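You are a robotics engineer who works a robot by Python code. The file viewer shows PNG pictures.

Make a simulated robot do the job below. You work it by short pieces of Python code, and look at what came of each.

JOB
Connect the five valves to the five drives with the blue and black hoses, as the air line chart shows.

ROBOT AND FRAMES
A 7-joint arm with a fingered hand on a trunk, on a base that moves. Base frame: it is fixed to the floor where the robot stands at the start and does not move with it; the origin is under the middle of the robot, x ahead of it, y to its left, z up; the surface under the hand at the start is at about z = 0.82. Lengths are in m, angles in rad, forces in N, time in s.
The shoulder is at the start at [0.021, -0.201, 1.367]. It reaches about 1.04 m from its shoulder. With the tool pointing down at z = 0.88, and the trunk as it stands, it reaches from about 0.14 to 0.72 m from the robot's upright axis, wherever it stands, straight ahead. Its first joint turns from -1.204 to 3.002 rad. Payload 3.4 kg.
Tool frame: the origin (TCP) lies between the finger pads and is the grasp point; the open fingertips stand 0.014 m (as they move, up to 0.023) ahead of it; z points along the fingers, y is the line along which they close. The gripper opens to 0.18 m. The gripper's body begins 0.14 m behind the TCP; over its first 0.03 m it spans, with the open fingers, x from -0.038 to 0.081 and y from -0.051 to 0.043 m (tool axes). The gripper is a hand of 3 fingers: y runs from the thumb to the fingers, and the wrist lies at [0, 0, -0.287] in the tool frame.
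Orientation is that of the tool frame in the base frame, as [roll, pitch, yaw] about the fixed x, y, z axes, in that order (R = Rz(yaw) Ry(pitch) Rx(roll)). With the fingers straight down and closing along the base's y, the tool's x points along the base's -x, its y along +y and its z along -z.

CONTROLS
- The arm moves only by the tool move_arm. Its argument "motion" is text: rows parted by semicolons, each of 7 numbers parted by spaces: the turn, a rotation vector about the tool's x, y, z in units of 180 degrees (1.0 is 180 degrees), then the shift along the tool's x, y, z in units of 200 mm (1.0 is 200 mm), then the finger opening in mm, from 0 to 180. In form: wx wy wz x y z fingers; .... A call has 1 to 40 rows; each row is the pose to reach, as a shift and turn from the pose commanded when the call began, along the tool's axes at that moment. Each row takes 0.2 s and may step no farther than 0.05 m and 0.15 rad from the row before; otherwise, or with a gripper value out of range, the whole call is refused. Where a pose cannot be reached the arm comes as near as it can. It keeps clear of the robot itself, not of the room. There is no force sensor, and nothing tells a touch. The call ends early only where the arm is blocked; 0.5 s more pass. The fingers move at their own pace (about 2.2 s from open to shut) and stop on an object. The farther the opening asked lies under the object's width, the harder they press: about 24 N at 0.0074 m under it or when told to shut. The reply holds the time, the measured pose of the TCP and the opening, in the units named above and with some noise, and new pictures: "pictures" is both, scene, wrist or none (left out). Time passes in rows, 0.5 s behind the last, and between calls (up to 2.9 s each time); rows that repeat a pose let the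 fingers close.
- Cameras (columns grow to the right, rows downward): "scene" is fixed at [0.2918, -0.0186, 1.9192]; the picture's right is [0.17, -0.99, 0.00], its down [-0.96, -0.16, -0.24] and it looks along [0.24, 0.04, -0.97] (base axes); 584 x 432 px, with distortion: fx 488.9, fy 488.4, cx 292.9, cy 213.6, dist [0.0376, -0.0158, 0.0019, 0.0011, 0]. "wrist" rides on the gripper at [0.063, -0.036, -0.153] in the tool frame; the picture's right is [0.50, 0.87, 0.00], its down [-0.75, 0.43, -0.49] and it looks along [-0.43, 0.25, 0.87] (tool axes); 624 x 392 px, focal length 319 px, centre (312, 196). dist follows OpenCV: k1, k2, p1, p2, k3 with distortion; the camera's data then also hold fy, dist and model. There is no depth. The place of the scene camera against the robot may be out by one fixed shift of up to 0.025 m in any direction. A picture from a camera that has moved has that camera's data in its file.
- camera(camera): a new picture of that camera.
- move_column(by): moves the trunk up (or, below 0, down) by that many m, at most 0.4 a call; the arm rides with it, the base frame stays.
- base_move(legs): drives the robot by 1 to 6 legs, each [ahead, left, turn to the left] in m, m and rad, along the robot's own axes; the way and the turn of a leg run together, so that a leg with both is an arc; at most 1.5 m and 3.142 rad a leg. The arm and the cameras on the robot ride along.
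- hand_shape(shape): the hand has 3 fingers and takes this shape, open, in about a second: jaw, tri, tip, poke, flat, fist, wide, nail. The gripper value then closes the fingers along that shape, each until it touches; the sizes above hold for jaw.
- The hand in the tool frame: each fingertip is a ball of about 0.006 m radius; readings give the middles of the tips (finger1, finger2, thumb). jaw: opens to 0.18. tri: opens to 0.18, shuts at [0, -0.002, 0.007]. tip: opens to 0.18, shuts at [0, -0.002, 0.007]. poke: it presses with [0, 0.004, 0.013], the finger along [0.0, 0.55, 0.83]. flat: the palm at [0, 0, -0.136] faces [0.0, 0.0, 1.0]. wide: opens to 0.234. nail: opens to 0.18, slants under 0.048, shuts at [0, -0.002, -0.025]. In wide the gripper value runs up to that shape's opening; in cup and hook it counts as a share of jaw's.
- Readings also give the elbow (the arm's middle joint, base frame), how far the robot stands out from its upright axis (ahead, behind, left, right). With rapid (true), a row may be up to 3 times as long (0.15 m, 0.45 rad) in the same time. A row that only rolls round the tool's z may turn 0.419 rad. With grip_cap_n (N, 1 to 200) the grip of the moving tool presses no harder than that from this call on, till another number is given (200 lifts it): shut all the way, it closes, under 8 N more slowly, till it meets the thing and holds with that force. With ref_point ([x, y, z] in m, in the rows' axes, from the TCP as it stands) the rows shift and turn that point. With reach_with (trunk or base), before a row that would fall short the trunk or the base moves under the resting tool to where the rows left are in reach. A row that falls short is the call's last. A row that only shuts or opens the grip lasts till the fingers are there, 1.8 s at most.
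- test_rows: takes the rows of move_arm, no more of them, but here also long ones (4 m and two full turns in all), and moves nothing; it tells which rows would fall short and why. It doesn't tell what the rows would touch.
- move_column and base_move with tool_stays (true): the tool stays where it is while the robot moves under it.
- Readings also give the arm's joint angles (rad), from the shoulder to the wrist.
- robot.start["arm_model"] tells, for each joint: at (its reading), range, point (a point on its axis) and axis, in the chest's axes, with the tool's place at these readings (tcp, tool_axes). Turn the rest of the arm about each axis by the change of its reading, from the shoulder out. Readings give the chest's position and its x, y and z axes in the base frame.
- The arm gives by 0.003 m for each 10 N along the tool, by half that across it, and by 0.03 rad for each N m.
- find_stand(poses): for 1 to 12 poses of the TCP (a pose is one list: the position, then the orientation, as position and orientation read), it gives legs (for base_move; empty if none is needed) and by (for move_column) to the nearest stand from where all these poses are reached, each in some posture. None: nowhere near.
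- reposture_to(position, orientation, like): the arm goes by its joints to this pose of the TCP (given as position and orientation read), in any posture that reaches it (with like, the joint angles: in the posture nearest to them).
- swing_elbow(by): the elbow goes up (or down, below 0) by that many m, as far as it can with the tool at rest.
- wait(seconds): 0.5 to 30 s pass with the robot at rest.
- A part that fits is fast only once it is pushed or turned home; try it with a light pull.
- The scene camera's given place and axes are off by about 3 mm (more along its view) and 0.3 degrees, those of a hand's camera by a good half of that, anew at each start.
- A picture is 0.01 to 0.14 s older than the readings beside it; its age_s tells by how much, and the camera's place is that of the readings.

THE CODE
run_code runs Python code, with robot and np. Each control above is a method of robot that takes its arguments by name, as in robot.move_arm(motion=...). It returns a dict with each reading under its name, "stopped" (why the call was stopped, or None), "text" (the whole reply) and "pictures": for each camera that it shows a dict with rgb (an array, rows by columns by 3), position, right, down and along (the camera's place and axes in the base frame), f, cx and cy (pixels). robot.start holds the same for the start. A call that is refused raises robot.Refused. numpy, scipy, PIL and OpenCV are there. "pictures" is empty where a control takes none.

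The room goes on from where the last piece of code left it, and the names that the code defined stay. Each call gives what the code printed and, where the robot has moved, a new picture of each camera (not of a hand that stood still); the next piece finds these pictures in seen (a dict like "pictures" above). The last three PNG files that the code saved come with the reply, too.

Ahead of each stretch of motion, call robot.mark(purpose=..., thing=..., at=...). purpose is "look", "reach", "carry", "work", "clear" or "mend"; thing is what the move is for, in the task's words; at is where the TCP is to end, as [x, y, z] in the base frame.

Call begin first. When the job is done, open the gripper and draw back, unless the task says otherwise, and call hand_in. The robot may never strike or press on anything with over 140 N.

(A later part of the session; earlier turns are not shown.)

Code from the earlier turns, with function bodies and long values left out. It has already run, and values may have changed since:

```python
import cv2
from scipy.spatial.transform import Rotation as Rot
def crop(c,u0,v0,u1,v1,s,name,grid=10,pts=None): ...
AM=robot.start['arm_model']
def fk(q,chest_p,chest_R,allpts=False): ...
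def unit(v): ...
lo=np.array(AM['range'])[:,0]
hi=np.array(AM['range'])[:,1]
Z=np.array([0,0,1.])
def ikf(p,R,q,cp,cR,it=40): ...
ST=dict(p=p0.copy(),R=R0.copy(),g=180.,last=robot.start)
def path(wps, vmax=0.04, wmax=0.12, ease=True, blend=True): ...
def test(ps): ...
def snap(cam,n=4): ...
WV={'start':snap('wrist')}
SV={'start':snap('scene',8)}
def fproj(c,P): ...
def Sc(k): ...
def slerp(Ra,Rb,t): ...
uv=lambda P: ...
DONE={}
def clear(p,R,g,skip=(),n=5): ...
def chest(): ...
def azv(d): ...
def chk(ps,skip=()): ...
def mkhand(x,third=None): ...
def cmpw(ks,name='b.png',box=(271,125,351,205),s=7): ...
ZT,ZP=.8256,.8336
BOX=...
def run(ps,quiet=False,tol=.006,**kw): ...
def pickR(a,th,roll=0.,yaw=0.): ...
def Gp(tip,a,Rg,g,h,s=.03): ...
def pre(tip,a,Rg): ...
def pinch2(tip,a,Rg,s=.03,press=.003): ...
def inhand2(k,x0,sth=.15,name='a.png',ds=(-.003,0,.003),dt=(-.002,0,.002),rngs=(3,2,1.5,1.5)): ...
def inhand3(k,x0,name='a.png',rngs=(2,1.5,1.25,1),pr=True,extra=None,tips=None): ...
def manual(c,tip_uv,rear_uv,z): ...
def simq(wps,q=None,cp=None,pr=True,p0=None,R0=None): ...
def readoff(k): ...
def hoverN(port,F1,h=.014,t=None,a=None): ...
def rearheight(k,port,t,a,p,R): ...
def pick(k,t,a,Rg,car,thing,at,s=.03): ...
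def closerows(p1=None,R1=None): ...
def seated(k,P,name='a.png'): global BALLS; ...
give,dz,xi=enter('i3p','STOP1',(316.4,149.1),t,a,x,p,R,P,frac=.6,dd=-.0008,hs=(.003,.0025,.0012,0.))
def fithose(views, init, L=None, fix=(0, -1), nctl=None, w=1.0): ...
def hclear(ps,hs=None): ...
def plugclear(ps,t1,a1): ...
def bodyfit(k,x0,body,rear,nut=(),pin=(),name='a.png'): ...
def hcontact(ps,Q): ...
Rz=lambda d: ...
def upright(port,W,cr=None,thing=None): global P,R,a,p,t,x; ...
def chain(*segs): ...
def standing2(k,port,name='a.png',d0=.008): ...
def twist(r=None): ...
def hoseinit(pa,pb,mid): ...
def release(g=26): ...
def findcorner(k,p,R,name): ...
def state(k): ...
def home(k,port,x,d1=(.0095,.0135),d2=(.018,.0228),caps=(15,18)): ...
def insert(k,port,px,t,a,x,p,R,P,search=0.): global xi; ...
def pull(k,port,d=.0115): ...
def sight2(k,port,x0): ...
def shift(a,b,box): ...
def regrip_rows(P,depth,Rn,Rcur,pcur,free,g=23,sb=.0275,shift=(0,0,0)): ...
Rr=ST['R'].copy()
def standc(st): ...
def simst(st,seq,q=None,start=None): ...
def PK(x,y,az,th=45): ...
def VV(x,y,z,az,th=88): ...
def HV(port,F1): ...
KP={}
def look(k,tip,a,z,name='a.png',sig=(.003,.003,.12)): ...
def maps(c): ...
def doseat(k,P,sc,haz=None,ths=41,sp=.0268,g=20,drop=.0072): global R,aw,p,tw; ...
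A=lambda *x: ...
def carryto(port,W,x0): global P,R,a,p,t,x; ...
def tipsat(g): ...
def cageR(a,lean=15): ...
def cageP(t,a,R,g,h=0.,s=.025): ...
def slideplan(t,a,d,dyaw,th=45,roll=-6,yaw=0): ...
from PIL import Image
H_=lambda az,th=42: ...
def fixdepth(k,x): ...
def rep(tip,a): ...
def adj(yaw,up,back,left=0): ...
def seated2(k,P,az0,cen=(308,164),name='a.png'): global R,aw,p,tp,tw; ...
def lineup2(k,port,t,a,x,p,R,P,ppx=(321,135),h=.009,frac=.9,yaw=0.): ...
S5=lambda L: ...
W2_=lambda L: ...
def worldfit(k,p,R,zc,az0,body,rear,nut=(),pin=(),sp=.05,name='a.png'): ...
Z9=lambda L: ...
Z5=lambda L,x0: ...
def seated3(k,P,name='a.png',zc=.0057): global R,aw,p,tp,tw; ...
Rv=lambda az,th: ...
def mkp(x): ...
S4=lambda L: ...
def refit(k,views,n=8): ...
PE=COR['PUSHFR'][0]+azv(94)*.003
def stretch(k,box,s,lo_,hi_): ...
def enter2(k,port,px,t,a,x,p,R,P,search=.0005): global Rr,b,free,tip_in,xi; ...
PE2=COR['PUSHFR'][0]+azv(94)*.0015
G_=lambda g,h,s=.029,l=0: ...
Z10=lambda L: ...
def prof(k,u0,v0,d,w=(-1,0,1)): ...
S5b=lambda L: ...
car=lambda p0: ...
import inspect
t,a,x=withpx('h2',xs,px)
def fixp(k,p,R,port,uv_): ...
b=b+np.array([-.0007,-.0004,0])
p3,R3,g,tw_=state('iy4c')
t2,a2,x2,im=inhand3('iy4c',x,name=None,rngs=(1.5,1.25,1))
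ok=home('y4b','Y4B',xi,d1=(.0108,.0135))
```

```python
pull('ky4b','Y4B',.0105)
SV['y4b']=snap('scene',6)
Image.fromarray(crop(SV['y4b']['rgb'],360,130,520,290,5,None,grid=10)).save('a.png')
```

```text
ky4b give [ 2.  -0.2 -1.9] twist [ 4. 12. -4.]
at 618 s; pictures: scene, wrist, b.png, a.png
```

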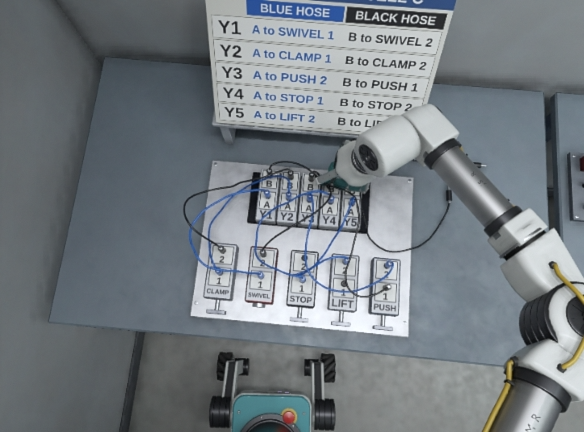

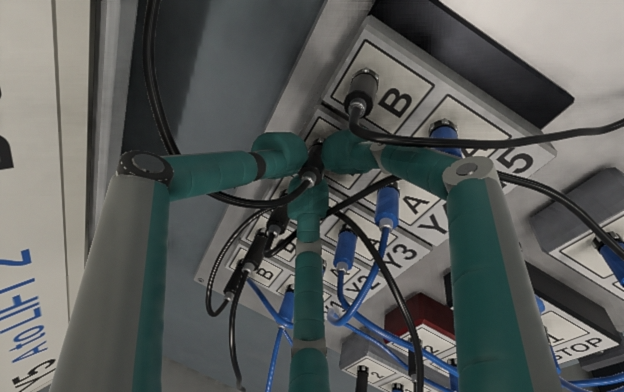

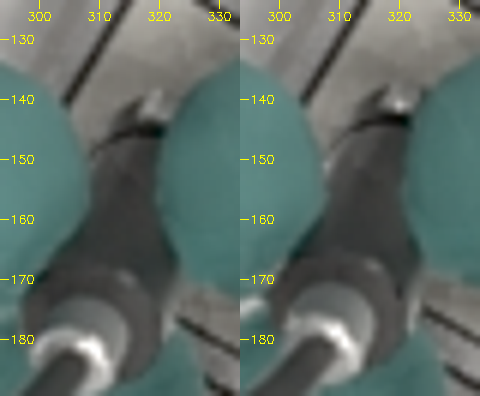

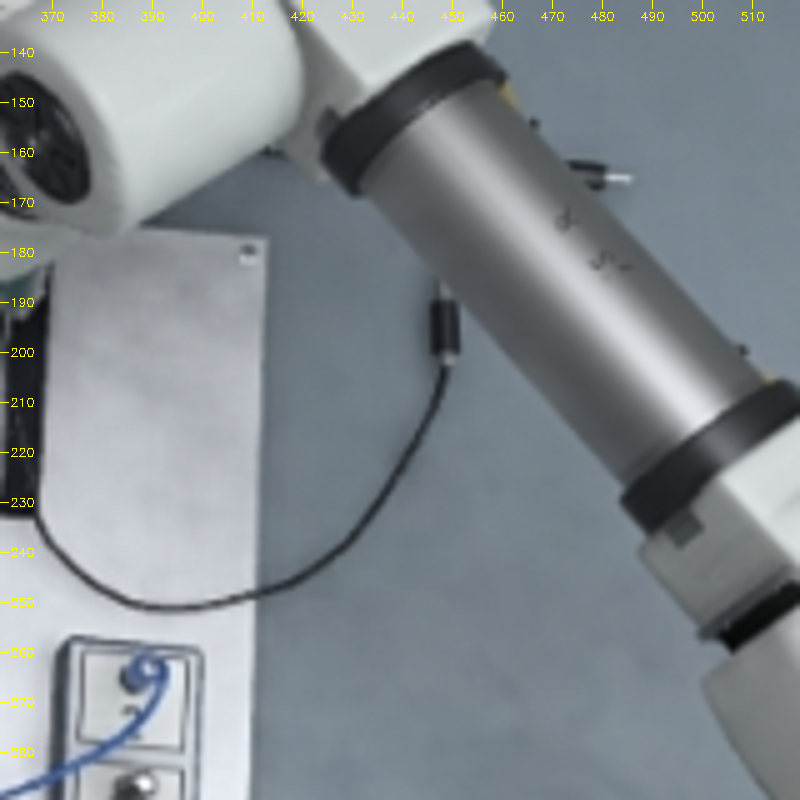

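```python
DONE['Y4B']='black'
Image.fromarray(crop(SV['y4b']['rgb'],462,150,494,178,24,None,grid=4)).save('a.png')
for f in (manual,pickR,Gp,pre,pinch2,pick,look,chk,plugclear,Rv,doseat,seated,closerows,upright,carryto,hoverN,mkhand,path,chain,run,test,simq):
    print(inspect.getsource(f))
```

```text
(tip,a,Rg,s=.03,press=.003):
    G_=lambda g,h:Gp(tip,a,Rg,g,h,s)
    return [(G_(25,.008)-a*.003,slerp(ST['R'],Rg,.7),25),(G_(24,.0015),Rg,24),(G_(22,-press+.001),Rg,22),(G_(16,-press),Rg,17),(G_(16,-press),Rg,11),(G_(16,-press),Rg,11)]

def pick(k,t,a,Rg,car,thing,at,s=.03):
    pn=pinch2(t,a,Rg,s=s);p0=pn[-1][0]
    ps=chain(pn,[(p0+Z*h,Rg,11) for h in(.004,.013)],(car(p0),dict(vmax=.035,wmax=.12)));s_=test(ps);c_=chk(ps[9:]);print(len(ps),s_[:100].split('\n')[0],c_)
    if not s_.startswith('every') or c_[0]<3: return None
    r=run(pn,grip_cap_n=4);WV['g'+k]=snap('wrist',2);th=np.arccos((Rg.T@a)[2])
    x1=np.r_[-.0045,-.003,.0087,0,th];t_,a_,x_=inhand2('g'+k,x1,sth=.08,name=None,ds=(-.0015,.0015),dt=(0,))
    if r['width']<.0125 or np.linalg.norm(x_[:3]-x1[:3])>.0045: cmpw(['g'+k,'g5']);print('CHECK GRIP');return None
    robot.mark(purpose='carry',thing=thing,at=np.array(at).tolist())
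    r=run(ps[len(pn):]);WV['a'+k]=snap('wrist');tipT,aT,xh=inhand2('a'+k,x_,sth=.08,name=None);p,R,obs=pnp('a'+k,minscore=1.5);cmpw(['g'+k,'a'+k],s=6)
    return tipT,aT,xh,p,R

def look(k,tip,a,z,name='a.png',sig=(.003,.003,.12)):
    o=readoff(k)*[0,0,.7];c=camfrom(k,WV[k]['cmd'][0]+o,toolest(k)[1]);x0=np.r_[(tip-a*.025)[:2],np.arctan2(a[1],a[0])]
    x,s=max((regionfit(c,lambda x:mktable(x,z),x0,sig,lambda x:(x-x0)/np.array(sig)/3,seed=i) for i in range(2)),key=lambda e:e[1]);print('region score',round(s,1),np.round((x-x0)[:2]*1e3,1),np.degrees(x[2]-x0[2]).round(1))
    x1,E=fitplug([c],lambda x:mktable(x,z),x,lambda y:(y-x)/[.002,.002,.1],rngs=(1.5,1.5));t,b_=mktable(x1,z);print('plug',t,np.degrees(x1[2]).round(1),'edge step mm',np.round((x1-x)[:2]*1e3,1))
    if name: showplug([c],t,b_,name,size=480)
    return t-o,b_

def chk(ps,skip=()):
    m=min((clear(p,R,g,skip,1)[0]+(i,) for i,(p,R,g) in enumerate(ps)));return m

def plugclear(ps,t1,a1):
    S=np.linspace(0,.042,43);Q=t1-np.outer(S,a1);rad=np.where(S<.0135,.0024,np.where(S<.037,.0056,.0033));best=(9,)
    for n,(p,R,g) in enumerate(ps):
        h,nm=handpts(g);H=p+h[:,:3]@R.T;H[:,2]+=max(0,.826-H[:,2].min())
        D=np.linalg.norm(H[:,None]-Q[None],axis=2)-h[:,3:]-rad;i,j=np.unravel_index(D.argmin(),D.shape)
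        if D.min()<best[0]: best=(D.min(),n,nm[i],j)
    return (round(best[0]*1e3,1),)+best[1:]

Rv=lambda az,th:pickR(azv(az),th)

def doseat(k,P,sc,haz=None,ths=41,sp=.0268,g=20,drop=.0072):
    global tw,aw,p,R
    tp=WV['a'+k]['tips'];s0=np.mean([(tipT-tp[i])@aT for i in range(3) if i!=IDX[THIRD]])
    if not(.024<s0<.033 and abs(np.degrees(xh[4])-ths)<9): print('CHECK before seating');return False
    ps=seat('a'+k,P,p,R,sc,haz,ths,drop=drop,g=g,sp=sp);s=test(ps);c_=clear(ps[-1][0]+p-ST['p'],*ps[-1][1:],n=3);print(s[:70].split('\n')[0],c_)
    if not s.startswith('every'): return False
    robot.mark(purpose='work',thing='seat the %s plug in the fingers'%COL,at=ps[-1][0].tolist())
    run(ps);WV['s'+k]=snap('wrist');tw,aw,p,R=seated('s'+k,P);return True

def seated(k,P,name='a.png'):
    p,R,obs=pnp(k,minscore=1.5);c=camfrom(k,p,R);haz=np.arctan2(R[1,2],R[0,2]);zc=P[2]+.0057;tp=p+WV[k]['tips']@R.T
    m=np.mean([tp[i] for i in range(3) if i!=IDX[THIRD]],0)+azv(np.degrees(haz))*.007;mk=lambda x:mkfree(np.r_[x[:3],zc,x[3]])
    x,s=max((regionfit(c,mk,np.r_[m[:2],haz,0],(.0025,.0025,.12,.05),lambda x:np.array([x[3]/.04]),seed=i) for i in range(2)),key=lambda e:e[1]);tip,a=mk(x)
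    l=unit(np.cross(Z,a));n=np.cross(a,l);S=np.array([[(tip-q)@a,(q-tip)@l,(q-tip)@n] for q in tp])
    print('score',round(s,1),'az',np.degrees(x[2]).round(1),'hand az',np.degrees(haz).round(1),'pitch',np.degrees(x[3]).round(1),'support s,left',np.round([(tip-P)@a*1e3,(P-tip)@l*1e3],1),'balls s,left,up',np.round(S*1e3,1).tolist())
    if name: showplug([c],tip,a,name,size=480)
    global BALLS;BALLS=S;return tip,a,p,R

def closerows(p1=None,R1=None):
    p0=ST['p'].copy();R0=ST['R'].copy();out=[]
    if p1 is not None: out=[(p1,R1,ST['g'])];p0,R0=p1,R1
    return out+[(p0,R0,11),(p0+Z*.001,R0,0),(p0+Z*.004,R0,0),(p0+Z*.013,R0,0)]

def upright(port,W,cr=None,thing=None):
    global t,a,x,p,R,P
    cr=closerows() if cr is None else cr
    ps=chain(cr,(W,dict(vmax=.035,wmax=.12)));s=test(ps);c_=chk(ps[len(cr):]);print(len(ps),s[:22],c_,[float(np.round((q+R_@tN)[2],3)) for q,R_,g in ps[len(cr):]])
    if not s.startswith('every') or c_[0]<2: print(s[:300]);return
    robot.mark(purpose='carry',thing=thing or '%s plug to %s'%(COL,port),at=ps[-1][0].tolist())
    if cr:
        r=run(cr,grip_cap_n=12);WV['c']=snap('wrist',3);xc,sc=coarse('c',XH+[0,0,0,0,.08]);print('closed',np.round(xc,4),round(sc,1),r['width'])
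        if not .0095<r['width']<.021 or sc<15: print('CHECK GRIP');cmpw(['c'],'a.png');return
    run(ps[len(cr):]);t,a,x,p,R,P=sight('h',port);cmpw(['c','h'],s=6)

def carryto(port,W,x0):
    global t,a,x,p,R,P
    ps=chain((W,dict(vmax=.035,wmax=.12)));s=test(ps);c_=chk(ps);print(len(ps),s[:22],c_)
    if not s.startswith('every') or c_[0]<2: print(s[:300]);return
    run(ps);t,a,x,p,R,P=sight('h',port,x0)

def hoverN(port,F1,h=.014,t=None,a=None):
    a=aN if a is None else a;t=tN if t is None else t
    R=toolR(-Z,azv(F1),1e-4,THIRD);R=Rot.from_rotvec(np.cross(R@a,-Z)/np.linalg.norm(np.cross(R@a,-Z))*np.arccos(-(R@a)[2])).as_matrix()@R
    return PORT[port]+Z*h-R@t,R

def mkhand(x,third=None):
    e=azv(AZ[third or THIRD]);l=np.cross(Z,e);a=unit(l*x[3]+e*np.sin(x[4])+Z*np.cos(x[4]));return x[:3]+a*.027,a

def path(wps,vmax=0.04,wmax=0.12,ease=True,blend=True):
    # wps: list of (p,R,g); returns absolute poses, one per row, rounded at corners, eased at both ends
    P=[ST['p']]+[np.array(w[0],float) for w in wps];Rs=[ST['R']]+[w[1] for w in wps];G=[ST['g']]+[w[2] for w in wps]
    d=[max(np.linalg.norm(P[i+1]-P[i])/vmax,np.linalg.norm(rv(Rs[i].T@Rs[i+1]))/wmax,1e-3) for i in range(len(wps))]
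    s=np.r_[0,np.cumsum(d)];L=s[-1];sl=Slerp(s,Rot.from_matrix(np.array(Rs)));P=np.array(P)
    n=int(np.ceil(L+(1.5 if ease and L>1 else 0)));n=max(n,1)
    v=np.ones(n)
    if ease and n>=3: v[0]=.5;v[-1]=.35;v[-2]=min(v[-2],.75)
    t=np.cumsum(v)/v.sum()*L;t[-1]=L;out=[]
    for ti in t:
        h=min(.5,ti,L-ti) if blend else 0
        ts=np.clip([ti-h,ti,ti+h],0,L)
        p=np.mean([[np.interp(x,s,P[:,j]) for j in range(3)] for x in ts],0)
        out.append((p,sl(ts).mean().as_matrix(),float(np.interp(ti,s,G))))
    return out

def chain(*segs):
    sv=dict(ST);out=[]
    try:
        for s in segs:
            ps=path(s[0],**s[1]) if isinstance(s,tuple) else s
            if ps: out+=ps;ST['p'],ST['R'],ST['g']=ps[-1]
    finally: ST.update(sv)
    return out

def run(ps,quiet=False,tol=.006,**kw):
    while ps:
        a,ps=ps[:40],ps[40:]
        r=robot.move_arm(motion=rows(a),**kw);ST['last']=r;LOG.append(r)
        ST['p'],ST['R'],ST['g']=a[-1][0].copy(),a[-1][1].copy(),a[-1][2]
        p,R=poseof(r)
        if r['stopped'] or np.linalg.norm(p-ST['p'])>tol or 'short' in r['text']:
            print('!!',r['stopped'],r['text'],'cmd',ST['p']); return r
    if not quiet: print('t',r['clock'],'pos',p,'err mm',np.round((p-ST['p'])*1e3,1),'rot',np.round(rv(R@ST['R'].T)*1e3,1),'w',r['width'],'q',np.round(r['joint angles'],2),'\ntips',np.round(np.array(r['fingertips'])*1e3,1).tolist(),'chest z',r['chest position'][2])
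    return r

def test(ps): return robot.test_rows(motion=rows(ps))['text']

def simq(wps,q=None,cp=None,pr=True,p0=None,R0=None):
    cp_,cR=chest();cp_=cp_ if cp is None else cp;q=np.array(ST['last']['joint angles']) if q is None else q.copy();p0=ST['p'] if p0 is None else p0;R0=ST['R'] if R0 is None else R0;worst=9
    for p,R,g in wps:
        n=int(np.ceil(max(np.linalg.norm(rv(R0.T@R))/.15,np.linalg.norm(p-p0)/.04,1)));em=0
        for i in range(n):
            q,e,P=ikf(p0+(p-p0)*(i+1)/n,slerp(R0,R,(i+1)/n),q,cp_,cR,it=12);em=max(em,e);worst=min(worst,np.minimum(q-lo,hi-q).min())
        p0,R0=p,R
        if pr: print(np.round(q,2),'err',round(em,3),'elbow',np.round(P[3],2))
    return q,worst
at 618 s; pictures: a.png
```

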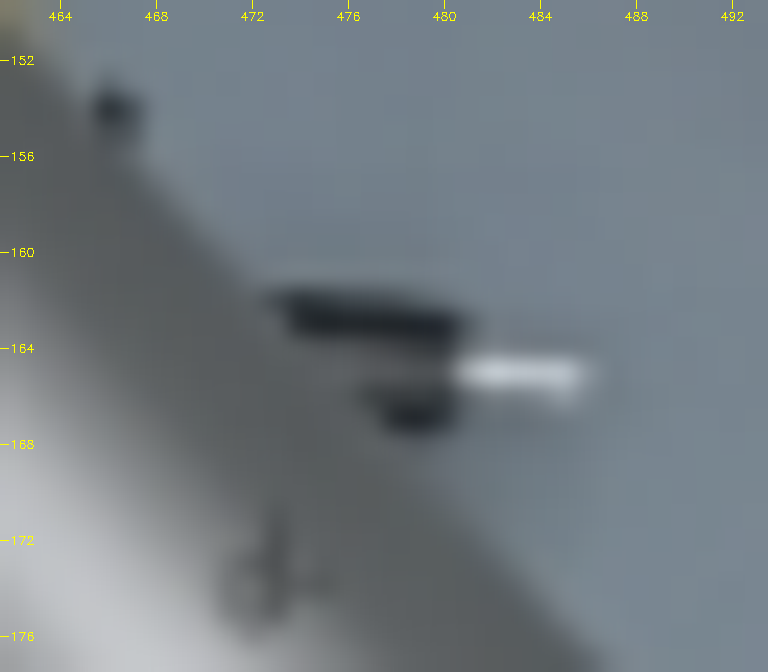

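```python
t5,a5=manual(Sc('y4b'),(486.3,165.4),(468.2,163.7),ZT);az5=np.degrees(np.arctan2(a5[1],a5[0]));print(t5,az5,uv(t5))
for th in (42,44,48):
  for roll in (0,-5):
    for yaw in (-15,0,15):
        Rg=pickR(a5,th,roll,yaw);pp=Gp(t5,a5,Rg,16,-.003,.03)
        print(th,roll,yaw,np.round(pp,3),clear(pp,Rg,24,(),2),'k1',plugclear([(pp,Rg,24)],*KP['k1'][:2]))
print(KP['k1'],BOX.keys())
```

```text
[ 0.7567 -0.3893  0.8256] -86.64432438739051 [ 0.7274 -0.4416  0.8256]
42 0 -15 [ 0.755 -0.359  0.833] [(-50.0, 'chart', 'body'), (-14.1, 'footR', 'body')] k1 (np.float64(22.4), 0, 'F2.1.2', np.int64(0))
42 0 0 [ 0.755 -0.359  0.833] [(-49.1, 'chart', 'body'), (-18.9, 'footR', 'body')] k1 (np.float64(16.5), 0, 'F2.1.3', np.int64(0))
42 0 15 [ 0.755 -0.359  0.833] [(-20.8, 'chart', 'body'), (-1.8, 'table', 'T.0.3')] k1 (np.float64(18.2), 0, 'F2.1.7', np.int64(14))
42 -5 -15 [ 0.754 -0.359  0.833] [(-64.0, 'chart', 'body'), (-17.1, 'footR', 'body')] k1 (np.float64(20.4), 0, 'F2.1.3', np.int64(0))
42 -5 0 [ 0.754 -0.359  0.833] [(-36.9, 'chart', 'body'), (-16.4, 'footR', 'body')] k1 (np.float64(13.7), 0, 'F2.1.5', np.int64(0))
42 -5 15 [ 0.754 -0.359  0.833] [(-13.1, 'chart', 'body'), (-3.8, 'table', 'F2.0.3')] k1 (np.float64(15.3), 0, 'F2.1.7', np.int64(14))
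44 0 -15 [ 0.755 -0.359  0.833] [(-55.5, 'chart', 'body'), (-9.5, 'footR', 'body')] k1 (np.float64(23.0), 0, 'F2.1.2', np.int64(0))
44 0 0 [ 0.755 -0.359  0.833] [(-45.6, 'chart', 'body'), (-14.1, 'footR', 'body')] k1 (np.float64(17.9), 0, 'F2.1.3', np.int64(0))
44 0 15 [ 0.755 -0.359  0.833] [(-17.3, 'chart', 'body'), (-1.4, 'table', 'T.0.3')] k1 (np.float64(20.4), 0, 'F2.1.7', np.int64(14))
44 -5 -15 [ 0.754 -0.359  0.833] [(-70.0, 'chart', 'body'), (-12.6, 'footR', 'body')] k1 (np.float64(21.0), 0, 'F2.1.2', np.int64(0))
44 -5 0 [ 0.754 -0.359  0.833] [(-33.4, 'chart', 'body'), (-11.9, 'footR', 'body')] k1 (np.float64(15.4), 0, 'F2.1.5', np.int64(0))
44 -5 15 [ 0.754 -0.359  0.833] [(-10.2, 'chart', 'body'), (-3.4, 'table', 'F2.0.3')] k1 (np.float64(17.5), 0, 'F2.1.7', np.int64(14))
48 0 -15 [ 0.755 -0.36   0.833] [(-66.3, 'chart', 'body'), (-0.6, 'table', 'T.0.3')] k1 (np.float64(24.4), 0, 'F2.1.2', np.int64(0))
48 0 0 [ 0.755 -0.36   0.833] [(-39.6, 'chart', 'body'), (-3.0, 'footR', 'body')] k1 (np.float64(20.9), 0, 'F2.1.3', np.int64(0))
48 0 15 [ 0.755 -0.36   0.833] [(-8.1, 'chart', 'body'), (-0.6, 'table', 'T.0.3')] k1 (np.float64(24.2), 0, 'F2.1.5', np.int64(14))
48 -5 -15 [ 0.754 -0.36   0.833] [(-64.2, 'chart', 'body'), (-2.6, 'table', 'F2.0.3')] k1 (np.float64(22.2), 0, 'F2.1.2', np.int64(0))
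48 -5 0 [ 0.754 -0.36   0.833] [(-26.6, 'chart', 'body'), (-2.6, 'table', 'F2.0.3')] k1 (np.float64(18.3), 0, 'F2.1.3', np.int64(0))
48 -5 15 [ 0.754 -0.36   0.833] [(-2.6, 'table', 'F2.0.3'), (-1.9, 'chart', 'body')] k1 (np.float64(21.8), 0, 'F2.1.5', np.int64(14))
(array([ 0.6957, -0.3044,  0.8256]), array([0.9821, 0.1883, 0.    ])) dict_keys(['table', 'plate', 'vbase', 'valves', 'footR', 'footL', 'wall', 'CLAMP', 'CLAMProd', 'SWIVEL', 'SWIVELrod', 'STOP', 'STOProd', 'LIFT', 'LIFTrod', 'PUSH', 'PUSHrod', 'fY1A', 'fY1B', 'fY2A', 'fY2B', 'fY3A', 'fY3B', 'fY4A', 'fY4B', 'fY5A', 'fY5B', 'fCLAMP1', 'fCLAMP2', 'fSWIVEL1', 'fSWIVEL2', 'fSTOP1', 'fSTOP2', 'fLIFT1', 'fLIFT2', 'fPUSH1', 'fPUSH2'])
at 618 s; pictures: none, as the robot has not moved
```

```python
for th in (44,47,50):
  for roll in (-5,):
    for yaw in (18,22,26,30):
        Rg=pickR(a5,th,roll,yaw);pp=Gp(t5,a5,Rg,16,-.003,.03)
        W=[(ST['p']+Z*.09,ST['R'],26),(np.array([.67,-.19,1.01]),Rv(270,68),26),(pp,Rg,26)]
        q,w=simq(W,pr=False)
        print(th,roll,yaw,[c for c in clear(pp,Rg,24,(),3)],'k1',plugclear([(pp,Rg,24)],*KP['k1'][:2])[0],np.round(q,2),round(w,2))
print(lo,hi)
```

```text
44 -5 18 [(-4.7, 'chart', 'body'), (-3.4, 'table', 'F2.0.3'), (19.2, 'footR', 'body')] k1 18.6 [ 1.5   0.57 -2.05  0.94 -2.16  1.26 -0.05] 0.3
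44 -5 22 [(-3.4, 'table', 'F2.0.3'), (3.2, 'chart', 'body'), (27.7, 'footR', 'body')] k1 20.7 [ 1.52  0.61 -2.06  1.01 -2.2   1.23 -0.06] 0.3
44 -5 26 [(-3.4, 'table', 'F2.0.3'), (11.6, 'chart', 'body'), (36.4, 'footR', 'body')] k1 23.5 [ 1.53  0.65 -2.06  1.08 -2.24  1.2  -0.07] 0.3
44 -5 30 [(-3.4, 'table', 'F2.0.3'), (20.2, 'chart', 'body'), (39.7, 'footR', 'cam')] k1 26.5 [ 1.54  0.68 -2.07  1.14 -2.27  1.16 -0.09] 0.3
47 -5 18 [(-2.8, 'table', 'F2.0.3'), (0.6, 'chart', 'body'), (23.3, 'footR', 'body')] k1 21.9 [ 1.51  0.59 -2.03  0.94 -2.12  1.23 -0.09] 0.3
47 -5 22 [(-2.8, 'table', 'F2.0.3'), (7.6, 'chart', 'body'), (31.1, 'footR', 'body')] k1 24.1 [ 1.52  0.63 -2.04  1.01 -2.16  1.2  -0.11] 0.3
47 -5 26 [(-2.8, 'table', 'F2.0.3'), (15.2, 'chart', 'body'), (39.2, 'footR', 'body')] k1 26.8 [ 1.53  0.67 -2.04  1.07 -2.19  1.17 -0.13] 0.3
47 -5 30 [(-2.8, 'table', 'F2.0.3'), (23.1, 'chart', 'body'), (47.4, 'footR', 'body')] k1 29.9 [ 1.54  0.71 -2.04  1.13 -2.22  1.13 -0.15] 0.3
50 -5 18 [(-2.2, 'table', 'F2.0.3'), (7.1, 'chart', 'body'), (28.4, 'footR', 'body')] k1 25.0 [ 1.51  0.62 -2.01  0.94 -2.08  1.21 -0.14] 0.3
50 -5 22 [(-2.2, 'table', 'F2.0.3'), (13.3, 'chart', 'body'), (35.5, 'footR', 'body')] k1 27.3 [ 1.52  0.66 -2.01  1.   -2.11  1.18 -0.16] 0.3
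50 -5 26 [(-2.2, 'table', 'F2.0.3'), (20.0, 'chart', 'body'), (42.9, 'footR', 'body')] k1 30.1 [ 1.53  0.69 -2.01  1.06 -2.14  1.15 -0.19] 0.3
50 -5 30 [(-2.2, 'table', 'F2.0.3'), (27.2, 'chart', 'body'), (50.4, 'footR', 'body')] k1 33.2 [ 1.54  0.73 -2.02  1.11 -2.17  1.11 -0.22] 0.3
[-1.1519 -0.4014 -2.5656  0.0349 -2.8623 -2.0071 -3.002 ] [2.9671 2.5656 2.5656 2.5133 2.8623 2.0071 3.002 ]
at 618 s; pictures: none, as the robot has not moved
```

```python
p0,R0=ST['p'].copy(),ST['R'].copy()
W=[(p0+[-.002,0,.06],R0,26),(p0+[-.008,-.012,.12],R0,26),(np.array([.645,-.12,1.055]),slerp(R0,Rv(270,68),.6),26)]
ps=chain(release(24),(W,dict(vmax=.04,wmax=.12)));s=test(ps);print(len(ps),s[:80],chk(ps[3:],skip=('plugY4B',)),[clear(*q,('plugY4B',),1)[0] for q in ps[:6]])
if s.startswith('every'):
    robot.mark(purpose='clear',thing='black plug in Y4B',at=ps[-1][0].tolist());r=run(ps)
    SV['k5b']=snap('scene',6);WV['l5']=snap('wrist',3)
    Image.fromarray(crop(SV['k5b']['rgb'],240,120,520,340,4,None,grid=20)).save('a.png')
```

```text
12 every row is in reach
fingertips at the last pose, as now bent (base frame): [[0 (15.3, 'chart', 'T.1.0', 0) [(2.5, 'fY4B', 'F1.0.0'), (4.8, 'fY4B', 'F1.0.0'), (10.0, 'plugY5B', 'F1.0.7'), (15.3, 'chart', 'T.1.0'), (32.2, 'chart', 'T.1.0'), (53.6, 'chart', 'T.1.0')]
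t 620.9 pos [ 0.6462 -0.1194  1.0558] err mm [1.2 0.6 0.8] rot [2.8 0.1 2.1] w 0.0257 q [ 1.72  0.63 -1.59  1.21 -1.6   1.74  0.38] 
tips [[17.0, 9.4, 6.8], [-17.3, 10.0, 8.6], [-0.2, -19.7, 7.1]] chest z 1.2734
at 621 s; pictures: scene, wrist, a.png
```

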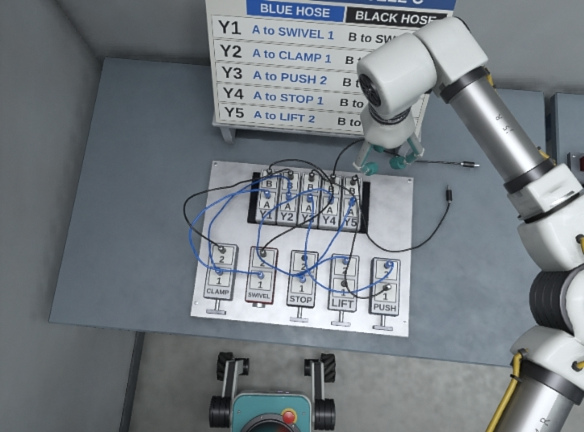

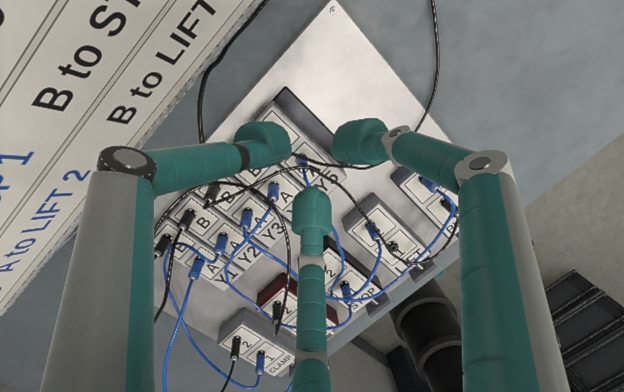

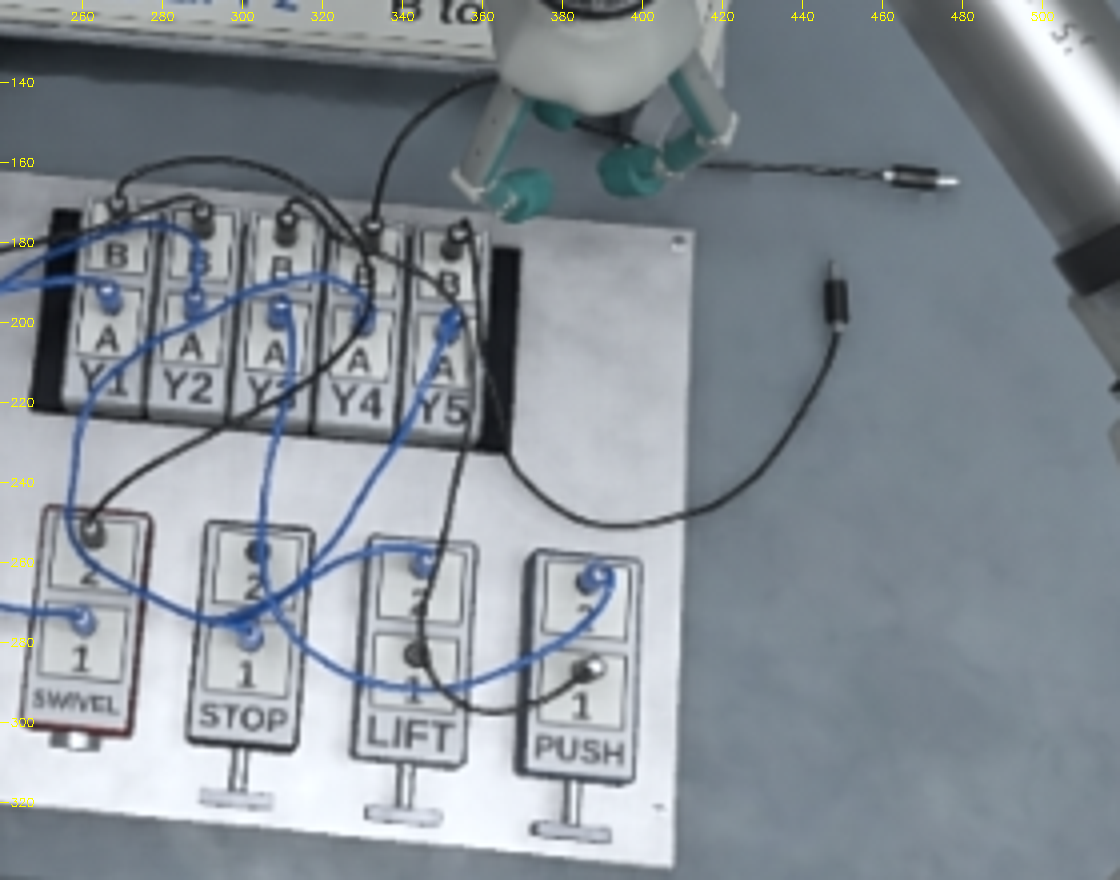

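```python
Image.fromarray(crop(SV['k5b']['rgb'],452,152,486,176,26,None,grid=4)).save('a.png')
t5,a5=manual(Sc('k5b'),(479.2,165.0),(460.4,163.3),ZT);az5=np.degrees(np.arctan2(a5[1],a5[0]));print(t5,az5,uv(t5))
for th in (47,50,53):
  for roll in (-5,-9):
    for yaw in (20,24,28):
        Rg=pickR(a5,th,roll,yaw);pp=Gp(t5,a5,Rg,16,-.003,.03)
        print(th,roll,yaw,[c for c in clear(pp,Rg,24,('table',),2)],'k1',plugclear([(pp,Rg,24)],*KP['k1'][:2])[0])
```

```text
[ 0.755  -0.3724  0.8256] -86.42298794360181 [ 0.727  -0.4246  0.8256]
47 -5 20 [(-8.2, 'chart', 'body'), (17.7, 'footR', 'body')] k1 14.2
47 -5 24 [(-0.1, 'chart', 'body'), (25.9, 'footR', 'body')] k1 15.6
47 -5 28 [(8.1, 'chart', 'body'), (34.2, 'footR', 'body')] k1 17.5
47 -9 20 [(0.6, 'chart', 'body'), (26.8, 'footR', 'body')] k1 12.2
47 -9 24 [(8.9, 'chart', 'body'), (35.2, 'footR', 'body')] k1 13.6
47 -9 28 [(17.4, 'chart', 'body'), (41.0, 'footR', 'cam')] k1 15.9
50 -5 20 [(-3.1, 'chart', 'body'), (21.3, 'footR', 'body')] k1 16.5
50 -5 24 [(4.0, 'chart', 'body'), (28.8, 'footR', 'body')] k1 18.1
50 -5 28 [(11.4, 'chart', 'body'), (36.5, 'footR', 'body')] k1 20.3
50 -9 20 [(5.1, 'chart', 'body'), (30.3, 'footR', 'body')] k1 14.7
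50 -9 24 [(12.8, 'chart', 'body'), (38.1, 'footR', 'body')] k1 16.5
50 -9 28 [(20.5, 'chart', 'body'), (44.3, 'footR', 'T.2.5')] k1 18.8
53 -5 20 [(3.2, 'chart', 'body'), (26.0, 'footR', 'body')] k1 18.9
53 -5 24 [(9.4, 'chart', 'body'), (32.8, 'footR', 'body')] k1 20.5
53 -5 28 [(15.9, 'chart', 'body'), (39.7, 'footR', 'body')] k1 22.7
53 -9 20 [(10.9, 'chart', 'body'), (34.8, 'footR', 'body')] k1 17.0
53 -9 24 [(17.7, 'chart', 'body'), (42.0, 'footR', 'body')] k1 18.9
53 -9 28 [(24.8, 'chart', 'body'), (47.5, 'footR', 'T.2.7')] k1 21.4
at 621 s; pictures: a.png
```

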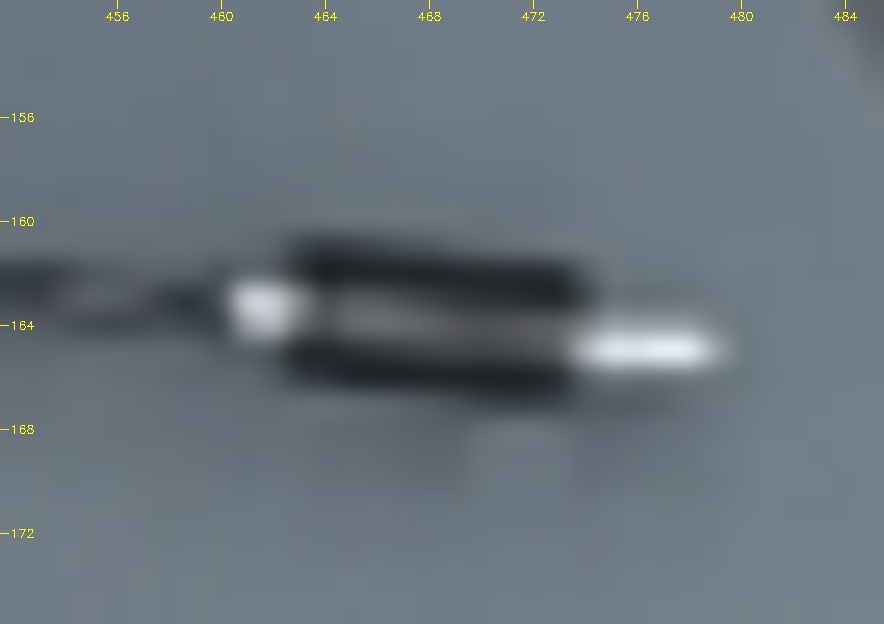

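```python
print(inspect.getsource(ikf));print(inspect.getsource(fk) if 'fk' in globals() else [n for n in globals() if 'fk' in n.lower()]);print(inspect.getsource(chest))
Image.fromarray(crop(SV['k5b']['rgb'],330,0,520,170,5,None,grid=20)).save('a.png')
```

```text
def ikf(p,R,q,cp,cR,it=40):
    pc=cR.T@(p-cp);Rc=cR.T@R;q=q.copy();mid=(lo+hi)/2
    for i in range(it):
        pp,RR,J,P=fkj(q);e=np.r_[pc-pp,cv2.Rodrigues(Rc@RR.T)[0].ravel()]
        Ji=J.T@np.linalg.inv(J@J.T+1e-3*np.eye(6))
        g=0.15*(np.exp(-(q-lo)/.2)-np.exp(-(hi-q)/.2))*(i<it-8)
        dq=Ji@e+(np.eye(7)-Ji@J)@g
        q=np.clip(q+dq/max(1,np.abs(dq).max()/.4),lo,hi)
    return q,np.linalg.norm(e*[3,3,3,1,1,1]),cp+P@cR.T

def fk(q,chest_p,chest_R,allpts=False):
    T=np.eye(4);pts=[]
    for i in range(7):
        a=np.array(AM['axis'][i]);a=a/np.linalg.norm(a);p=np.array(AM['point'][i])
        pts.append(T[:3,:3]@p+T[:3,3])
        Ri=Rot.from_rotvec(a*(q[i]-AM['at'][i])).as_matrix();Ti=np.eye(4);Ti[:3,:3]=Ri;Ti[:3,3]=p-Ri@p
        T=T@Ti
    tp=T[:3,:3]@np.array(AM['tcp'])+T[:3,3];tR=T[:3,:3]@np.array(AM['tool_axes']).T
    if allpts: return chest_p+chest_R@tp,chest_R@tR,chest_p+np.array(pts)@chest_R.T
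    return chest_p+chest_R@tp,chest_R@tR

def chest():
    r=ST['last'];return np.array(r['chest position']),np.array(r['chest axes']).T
at 621 s; pictures: a.png
```

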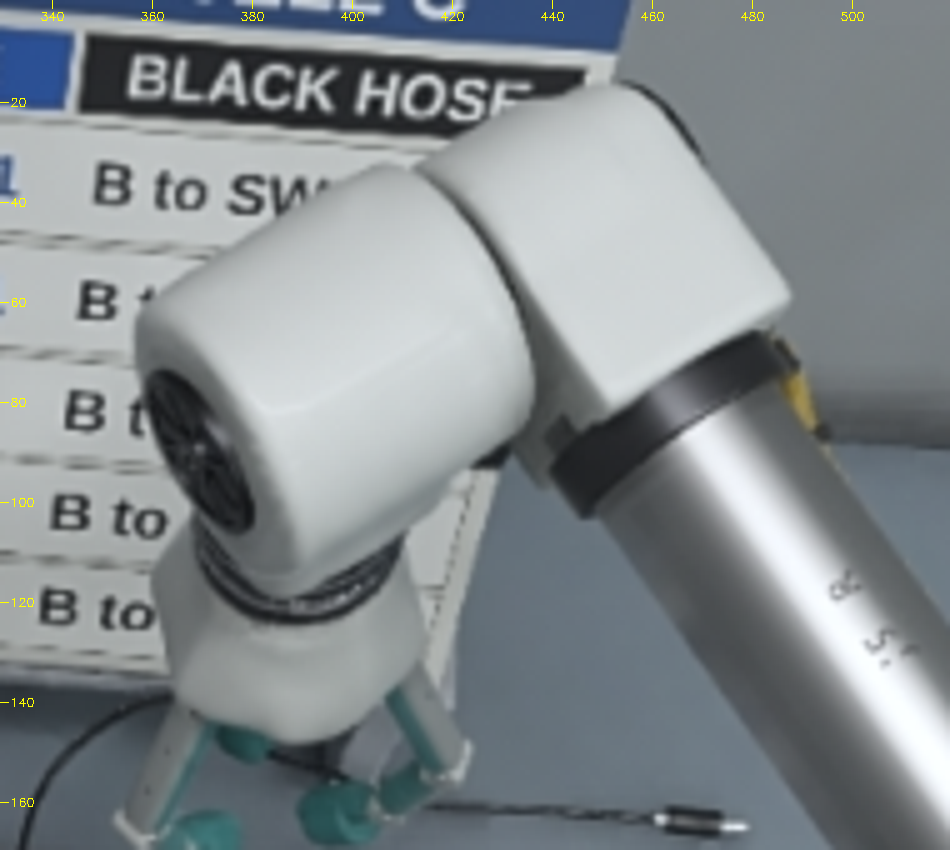

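```python
print(np.round(AM['point'],3),np.round(AM['axis'],2),AM['at'])
def jframes(q):
    cp,cR=chest();T=np.eye(4);P=[];A=[]
    for i in range(7):
        a_=unit(np.array(AM['axis'][i]));p_=np.array(AM['point'][i]);P.append(T[:3,:3]@p_+T[:3,3]);A.append(T[:3,:3]@a_)
        Ri=Rot.from_rotvec(a_*(q[i]-AM['at'][i])).as_matrix();Ti=np.eye(4);Ti[:3,:3]=Ri;Ti[:3,3]=p_-Ri@p_;T=T@Ti
    return cp+np.array(P)@cR.T,np.array(A)@cR.T
q=np.array(ST['last']['joint angles']);Pj,Aj=jframes(q);print(np.round(Pj,3),np.round(Aj,2));print('wrist',ST['p']-ST['R'][:,2]*.287)
c=Sc('k5b');im=crop(SV['k5b']['rgb'],330,0,584,230,4,None,grid=20)
for i in (3,4,5,6):
    u=fproj(c,np.array([Pj[i]-Aj[i]*.1,Pj[i],Pj[i]+Aj[i]*.1]));u=np.round((u-[330,0]+.5)*4).astype(int)
    cv2.line(im,tuple(u[0]),tuple(u[2]),(255,0,0),1);cv2.circle(im,tuple(u[1]),4,(255,0,0),-1);cv2.putText(im,str(i+1),tuple(u[2]),0,.7,(255,0,0),2)
Image.fromarray(im).save('a.png')
```

```text
[[ 0.017 -0.119  0.001]
 [ 0.017 -0.194  0.002]
 [ 0.067 -0.298  0.002]
 [ 0.212 -0.527  0.011]
 [ 0.308 -0.464  0.038]
 [ 0.512 -0.327  0.089]
 [ 0.512 -0.328  0.034]] [[ 0.   -1.    0.01]
 [-0.   -0.01 -1.  ]
 [ 0.43 -0.9   0.  ]
 [-0.21 -0.1   0.97]
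 [ 0.64  0.74  0.21]
 [ 0.76 -0.65  0.01]
 [ 0.01 -0.01 -1.  ]] [1.56783, 1.12085, -1.335, 1.97327, 1.65632, -1.78634, -0.71]
[[ 0.032 -0.109  1.274]
 [ 0.043 -0.184  1.274]
 [ 0.144 -0.238  1.286]
 [ 0.395 -0.337  1.315]
 [ 0.501 -0.286  1.328]
 [ 0.638 -0.077  1.343]
 [ 0.639 -0.085  1.288]] [[ 0.14 -0.99  0.  ]
 [ 0.13  0.02 -0.99]
 [ 0.88 -0.47  0.1 ]
 [-0.12 -0.    0.99]
 [ 0.75  0.66  0.09]
 [-0.65  0.75 -0.11]
 [ 0.01 -0.13 -0.99]]
wrist [ 0.6418 -0.0834  1.3396]
at 621 s; pictures: a.png
```

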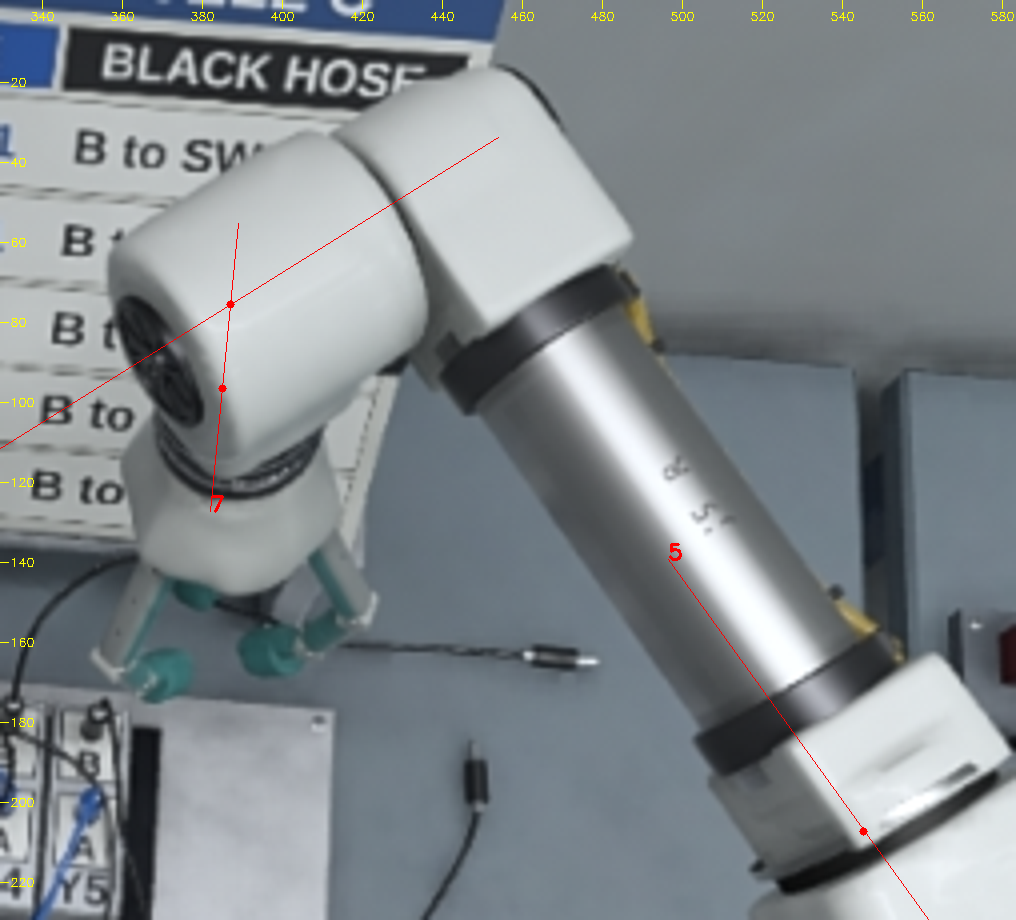

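```python
def cylpts(c0,c1,r,n=9):
    ax=unit(c1-c0);e1=unit(np.cross(ax,[.3,.5,.8]));e2=np.cross(ax,e1);an=np.radians(np.arange(0,360,15))
    ring=np.outer(np.cos(an),e1)+np.outer(np.sin(an),e2)
    return np.vstack([c0+(c1-c0)*f+ring*r*s for f in np.linspace(0,1,n) for s in((1,.5) if f in(0,1) else(1,))])
def chartd(Pw):
    P=uv(Pw);nrm=unit([-.85,0,.527]);dz=(P-[.712,0,.95]);along=dz@np.array([.527,0,.85]);q=np.c_[np.abs(dz@nrm)-.008,np.abs(P[:,1]+.04)-.22,-along]
    return np.linalg.norm(np.maximum(q,0),axis=1)+np.minimum(q.max(1),0)
def armgap(q):
    Pj,Aj=jframes(q);w=Pj[5];f=w-Aj[5]*.07
    parts={'j6':cylpts(w+Aj[5]*.045,w-Aj[5]*.108,.045),'fore':cylpts(Pj[4],f,.04,14),'neck':cylpts(w,w+Aj[6]*.085,.04),'palm':cylpts(w+Aj[6]*.085,w+Aj[6]*.14,.052)}
    return {k:round(float(chartd(v).min())*1e3) for k,v in parts.items()}
print(armgap(np.array(ST['last']['joint angles'])))
for th in (47,50):
  for roll in (-5,-9):
    for yaw in (20,24,28,32):
        Rg=pickR(a5,th,roll,yaw);pp=Gp(t5,a5,Rg,16,-.003,.03)
        q,w=simq([(np.array([.69,-.27,.98]),Rv(295,58),26),(pp,Rg,26)],pr=False)
        print(th,roll,yaw,armgap(q),np.round(q,2))
Pj,Aj=jframes(q);print(np.round(uv(Pj),3),np.round(Aj[5],2))
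```

```text
{'j6': 179, 'fore': 205, 'neck': 189, 'palm': 150}
47 -5 20 {'j6': 40, 'fore': 78, 'neck': 14, 'palm': -6} [ 1.5   0.61 -1.98  1.   -2.18  1.26 -0.09]
47 -5 24 {'j6': 49, 'fore': 88, 'neck': 23, 'palm': 0} [ 1.51  0.64 -1.99  1.06 -2.21  1.23 -0.11]
47 -5 28 {'j6': 59, 'fore': 98, 'neck': 31, 'palm': 4} [ 1.52  0.68 -2.    1.12 -2.23  1.19 -0.13]
47 -5 32 {'j6': 68, 'fore': 108, 'neck': 39, 'palm': 13} [ 1.52  0.71 -2.    1.17 -2.26  1.15 -0.16]
47 -9 20 {'j6': 50, 'fore': 88, 'neck': 23, 'palm': -1} [ 1.5   0.65 -1.99  1.07 -2.22  1.23 -0.  ]
47 -9 24 {'j6': 59, 'fore': 98, 'neck': 32, 'palm': 6} [ 1.51  0.68 -1.99  1.13 -2.25  1.2  -0.02]
47 -9 28 {'j6': 69, 'fore': 108, 'neck': 40, 'palm': 15} [ 1.52  0.72 -2.    1.18 -2.28  1.16 -0.05]
47 -9 32 {'j6': 79, 'fore': 119, 'neck': 48, 'palm': 23} [ 1.53  0.75 -2.    1.23 -2.31  1.12 -0.08]
50 -5 20 {'j6': 47, 'fore': 85, 'neck': 16, 'palm': -2} [ 1.5   0.63 -1.96  0.99 -2.13  1.23 -0.14]
50 -5 24 {'j6': 56, 'fore': 95, 'neck': 24, 'palm': 2} [ 1.51  0.67 -1.97  1.05 -2.16  1.2  -0.16]
50 -5 28 {'j6': 65, 'fore': 104, 'neck': 32, 'palm': 8} [ 1.52  0.7  -1.97  1.11 -2.18  1.16 -0.19]
50 -5 32 {'j6': 74, 'fore': 114, 'neck': 40, 'palm': 15} [ 1.52  0.73 -1.98  1.16 -2.21  1.13 -0.23]
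50 -9 20 {'j6': 56, 'fore': 96, 'neck': 26, 'palm': 4} [ 1.51  0.67 -1.97  1.07 -2.18  1.2  -0.05]
50 -9 24 {'j6': 66, 'fore': 106, 'neck': 34, 'palm': 9} [ 1.51  0.71 -1.97  1.12 -2.2   1.17 -0.08]
50 -9 28 {'j6': 75, 'fore': 116, 'neck': 42, 'palm': 17} [ 1.52  0.74 -1.97  1.17 -2.23  1.13 -0.11]
50 -9 32 {'j6': 85, 'fore': 126, 'neck': 50, 'palm': 24} [ 1.53  0.77 -1.98  1.21 -2.25  1.09 -0.15]
[[ 0.025 -0.112  1.274]
 [ 0.03  -0.186  1.274]
 [ 0.118 -0.261  1.268]
 [ 0.341 -0.413  1.241]
 [ 0.448 -0.391  1.196]
 [ 0.6   -0.257  1.05 ]
 [ 0.625 -0.284  1.008]] [-0.63  0.43 -0.65]
at 621 s; pictures: none, as the robot has not moved
```

```python
def pathgap(ps):
    q=np.array(ST['last']['joint angles']);cp,cR=chest();out=[]
    for p_,R_,g in ps:
        q,e,_=ikf(p_,R_,q,cp,cR,it=12);out.append(min(armgap(q).values()))
    return out
Rg=pickR(a5,48,-7,29);ah=azv(az5+29)
ppre=Gp(t5,a5,Rg,27,.017)-ah*.004
W=[(np.array([.675,-.25,1.0]),Rv(292,62),27),(np.array([.735,-.345,.90]),slerp(Rv(292,62),Rg,.85),27),(ppre,Rg,27)]
ps=chain((W,dict(vmax=.04,wmax=.12)));s=test(ps);gp=pathgap(ps);print(len(ps),s[:60],chk(ps),gp,plugclear(ps,*KP['k1'][:2]),plugclear(ps,t5,a5))
if s.startswith('every') and min(gp)>=10:
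    robot.mark(purpose='reach',thing='free plug of the black hose from Y4B',at=ppre.tolist());r=run(ps)
    WV['k5f']=snap('wrist');t,a=look('k5f',t5,a5,ZT)
```

```text
13 every row is in reach
fingertips at the last pose, as now be (14.2, 'chart', 'T.2.0', 8) [142, 136, 130, 124, 119, 114, 104, 87, 69, 52, 36, 20, 16] (np.float64(28.7), 12, 'F2.1.2', np.int64(14)) (np.float64(11.0), 12, 'F2.0.0', np.int64(25))
t 624.0 pos [ 0.7531 -0.3405  0.8546] err mm [ 1.9  1.5 -0. ] rot [1.7 3.  2.1] w 0.0257 q [ 1.54  0.74 -1.93  1.22 -2.26  1.23 -0.14] 
tips [[17.0, 9.4, 6.8], [-17.3, 10.0, 8.6], [-0.2, -19.7, 7.1]] chest z 1.2731
region score 41.4 [-1.4 -0. ] -1.0
edges [[18, 66, 25]] rms 0.41
plug [ 0.7536 -0.3721  0.8256] -86.5 edge step mm [0.  0.4]
at 624 s; pictures: scene, wrist, a.png
```

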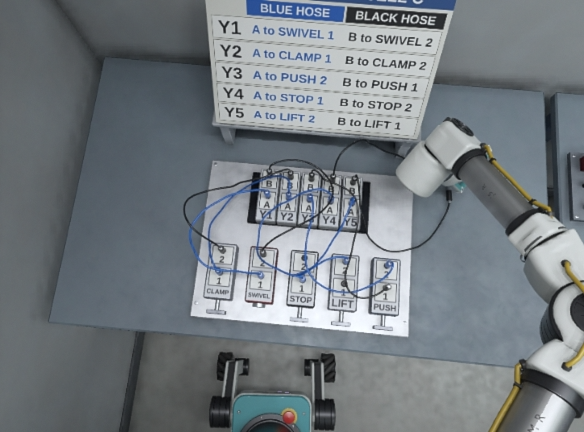

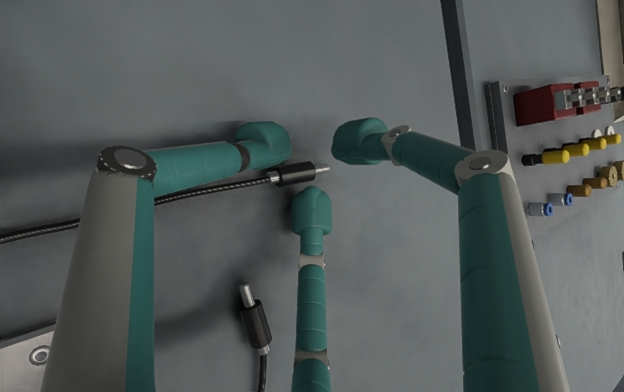

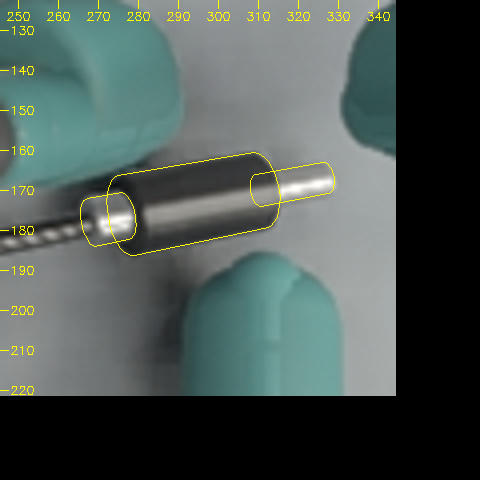

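```python
print(PE,PE2)
aS=azv(165);RS=pickR(aS,41);pS=Gp(PE+aS*.0235+Z*.0053,aS,RS,16,0)
def car5(p0): return [(np.array([.715,-.335,.895]),Rv(302,50),11),(np.array([.63,-.305,.94]),Rv(280,52),11),(np.array([.545,-.275,.935]),Rv(228,52),11),(np.array([.512,-.23,.917]),Rv(184,44),11),(pS+Z*.012,RS,11)]
Rg=pickR(a,48,-7,29);S5=.0277
G_=lambda g,h:Gp(t,a,Rg,g,h,S5)
pn=[(G_(26,.008),Rg,27),(G_(26,.0015),Rg,26),(G_(24,-.002),Rg,24),(G_(17,-.003),Rg,18),(G_(16,-.003),Rg,11),(G_(16,-.003),Rg,11)]
p0=pn[-1][0];ps=chain(pn,[(p0+Z*h+[-.001*i,0,0],Rg,11) for i,h in enumerate((.004,.013))],(car5(p0),dict(vmax=.035,wmax=.12)));s=test(ps);gp=pathgap(ps);print(len(ps),s[:60],chk(ps[9:]),gp,plugclear(ps,*KP['k1'][:2]),plugclear(pn[:3],t,a))
if s.startswith('every') and min(gp)>=10:
    r=run(pn,grip_cap_n=4);WV['gk5f']=snap('wrist',3);th=np.arccos((Rg.T@a)[2]);x1=np.r_[-.0045,-.003,.0087,0,np.radians(48)]
    t_,a_,x_=inhand2('gk5f',x1,sth=.08,name=None,ds=(-.0015,.0015),dt=(0,));print(x_);cmpw(['gk5f','g5'],'a.png')
```

```text
[ 0.4981 -0.2064  0.862 ] [ 0.4982 -0.2079  0.862 ]
32 every row is in reach
fingertips at the last pose, as now be (13.9, 'plugPUSH2', 'F1.0.0', 22) [17, 15, 15, 14, 14, 14, 14, 17, 20, 35, 53, 70, 88, 98, 97, 95, 94, 94, 89, 83, 78, 71, 64, 59, 54, 50, 46, 44, 40, 36, 34, 34] (np.float64(18.6), 4, 'F2.1.5', np.int64(14)) (np.float64(1.9), 2, 'F2.0.0', np.int64(20))
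t 625.7 pos [ 0.7531 -0.3435  0.8352] err mm [1.9 2.  2.6] rot [ 5.  -2.8  3.5] w 0.0162 q [ 1.5   0.73 -1.93  1.19 -2.28  1.19 -0.13] 
tips [[8.3, 4.4, 6.3], [-8.5, 7.2, 6.3], [0.4, -13.2, 6.2]] chest z 1.2724
score 42.4 edges [[0, 24, 30]] rms 0.45
centre [-4.6 -2.8  8.5] tip [11.2 11.2 25.4] a [0.5843 0.5178 0.6249] theta 50.8 ball dist [11.2, 10.9, 11.1] s [17.1, 25.5, 30.9] pinch above axis 2.0
[-0.0046 -0.0028  0.0085  0.1582  0.8858]
at 626 s; pictures: scene, wrist, a.png
```

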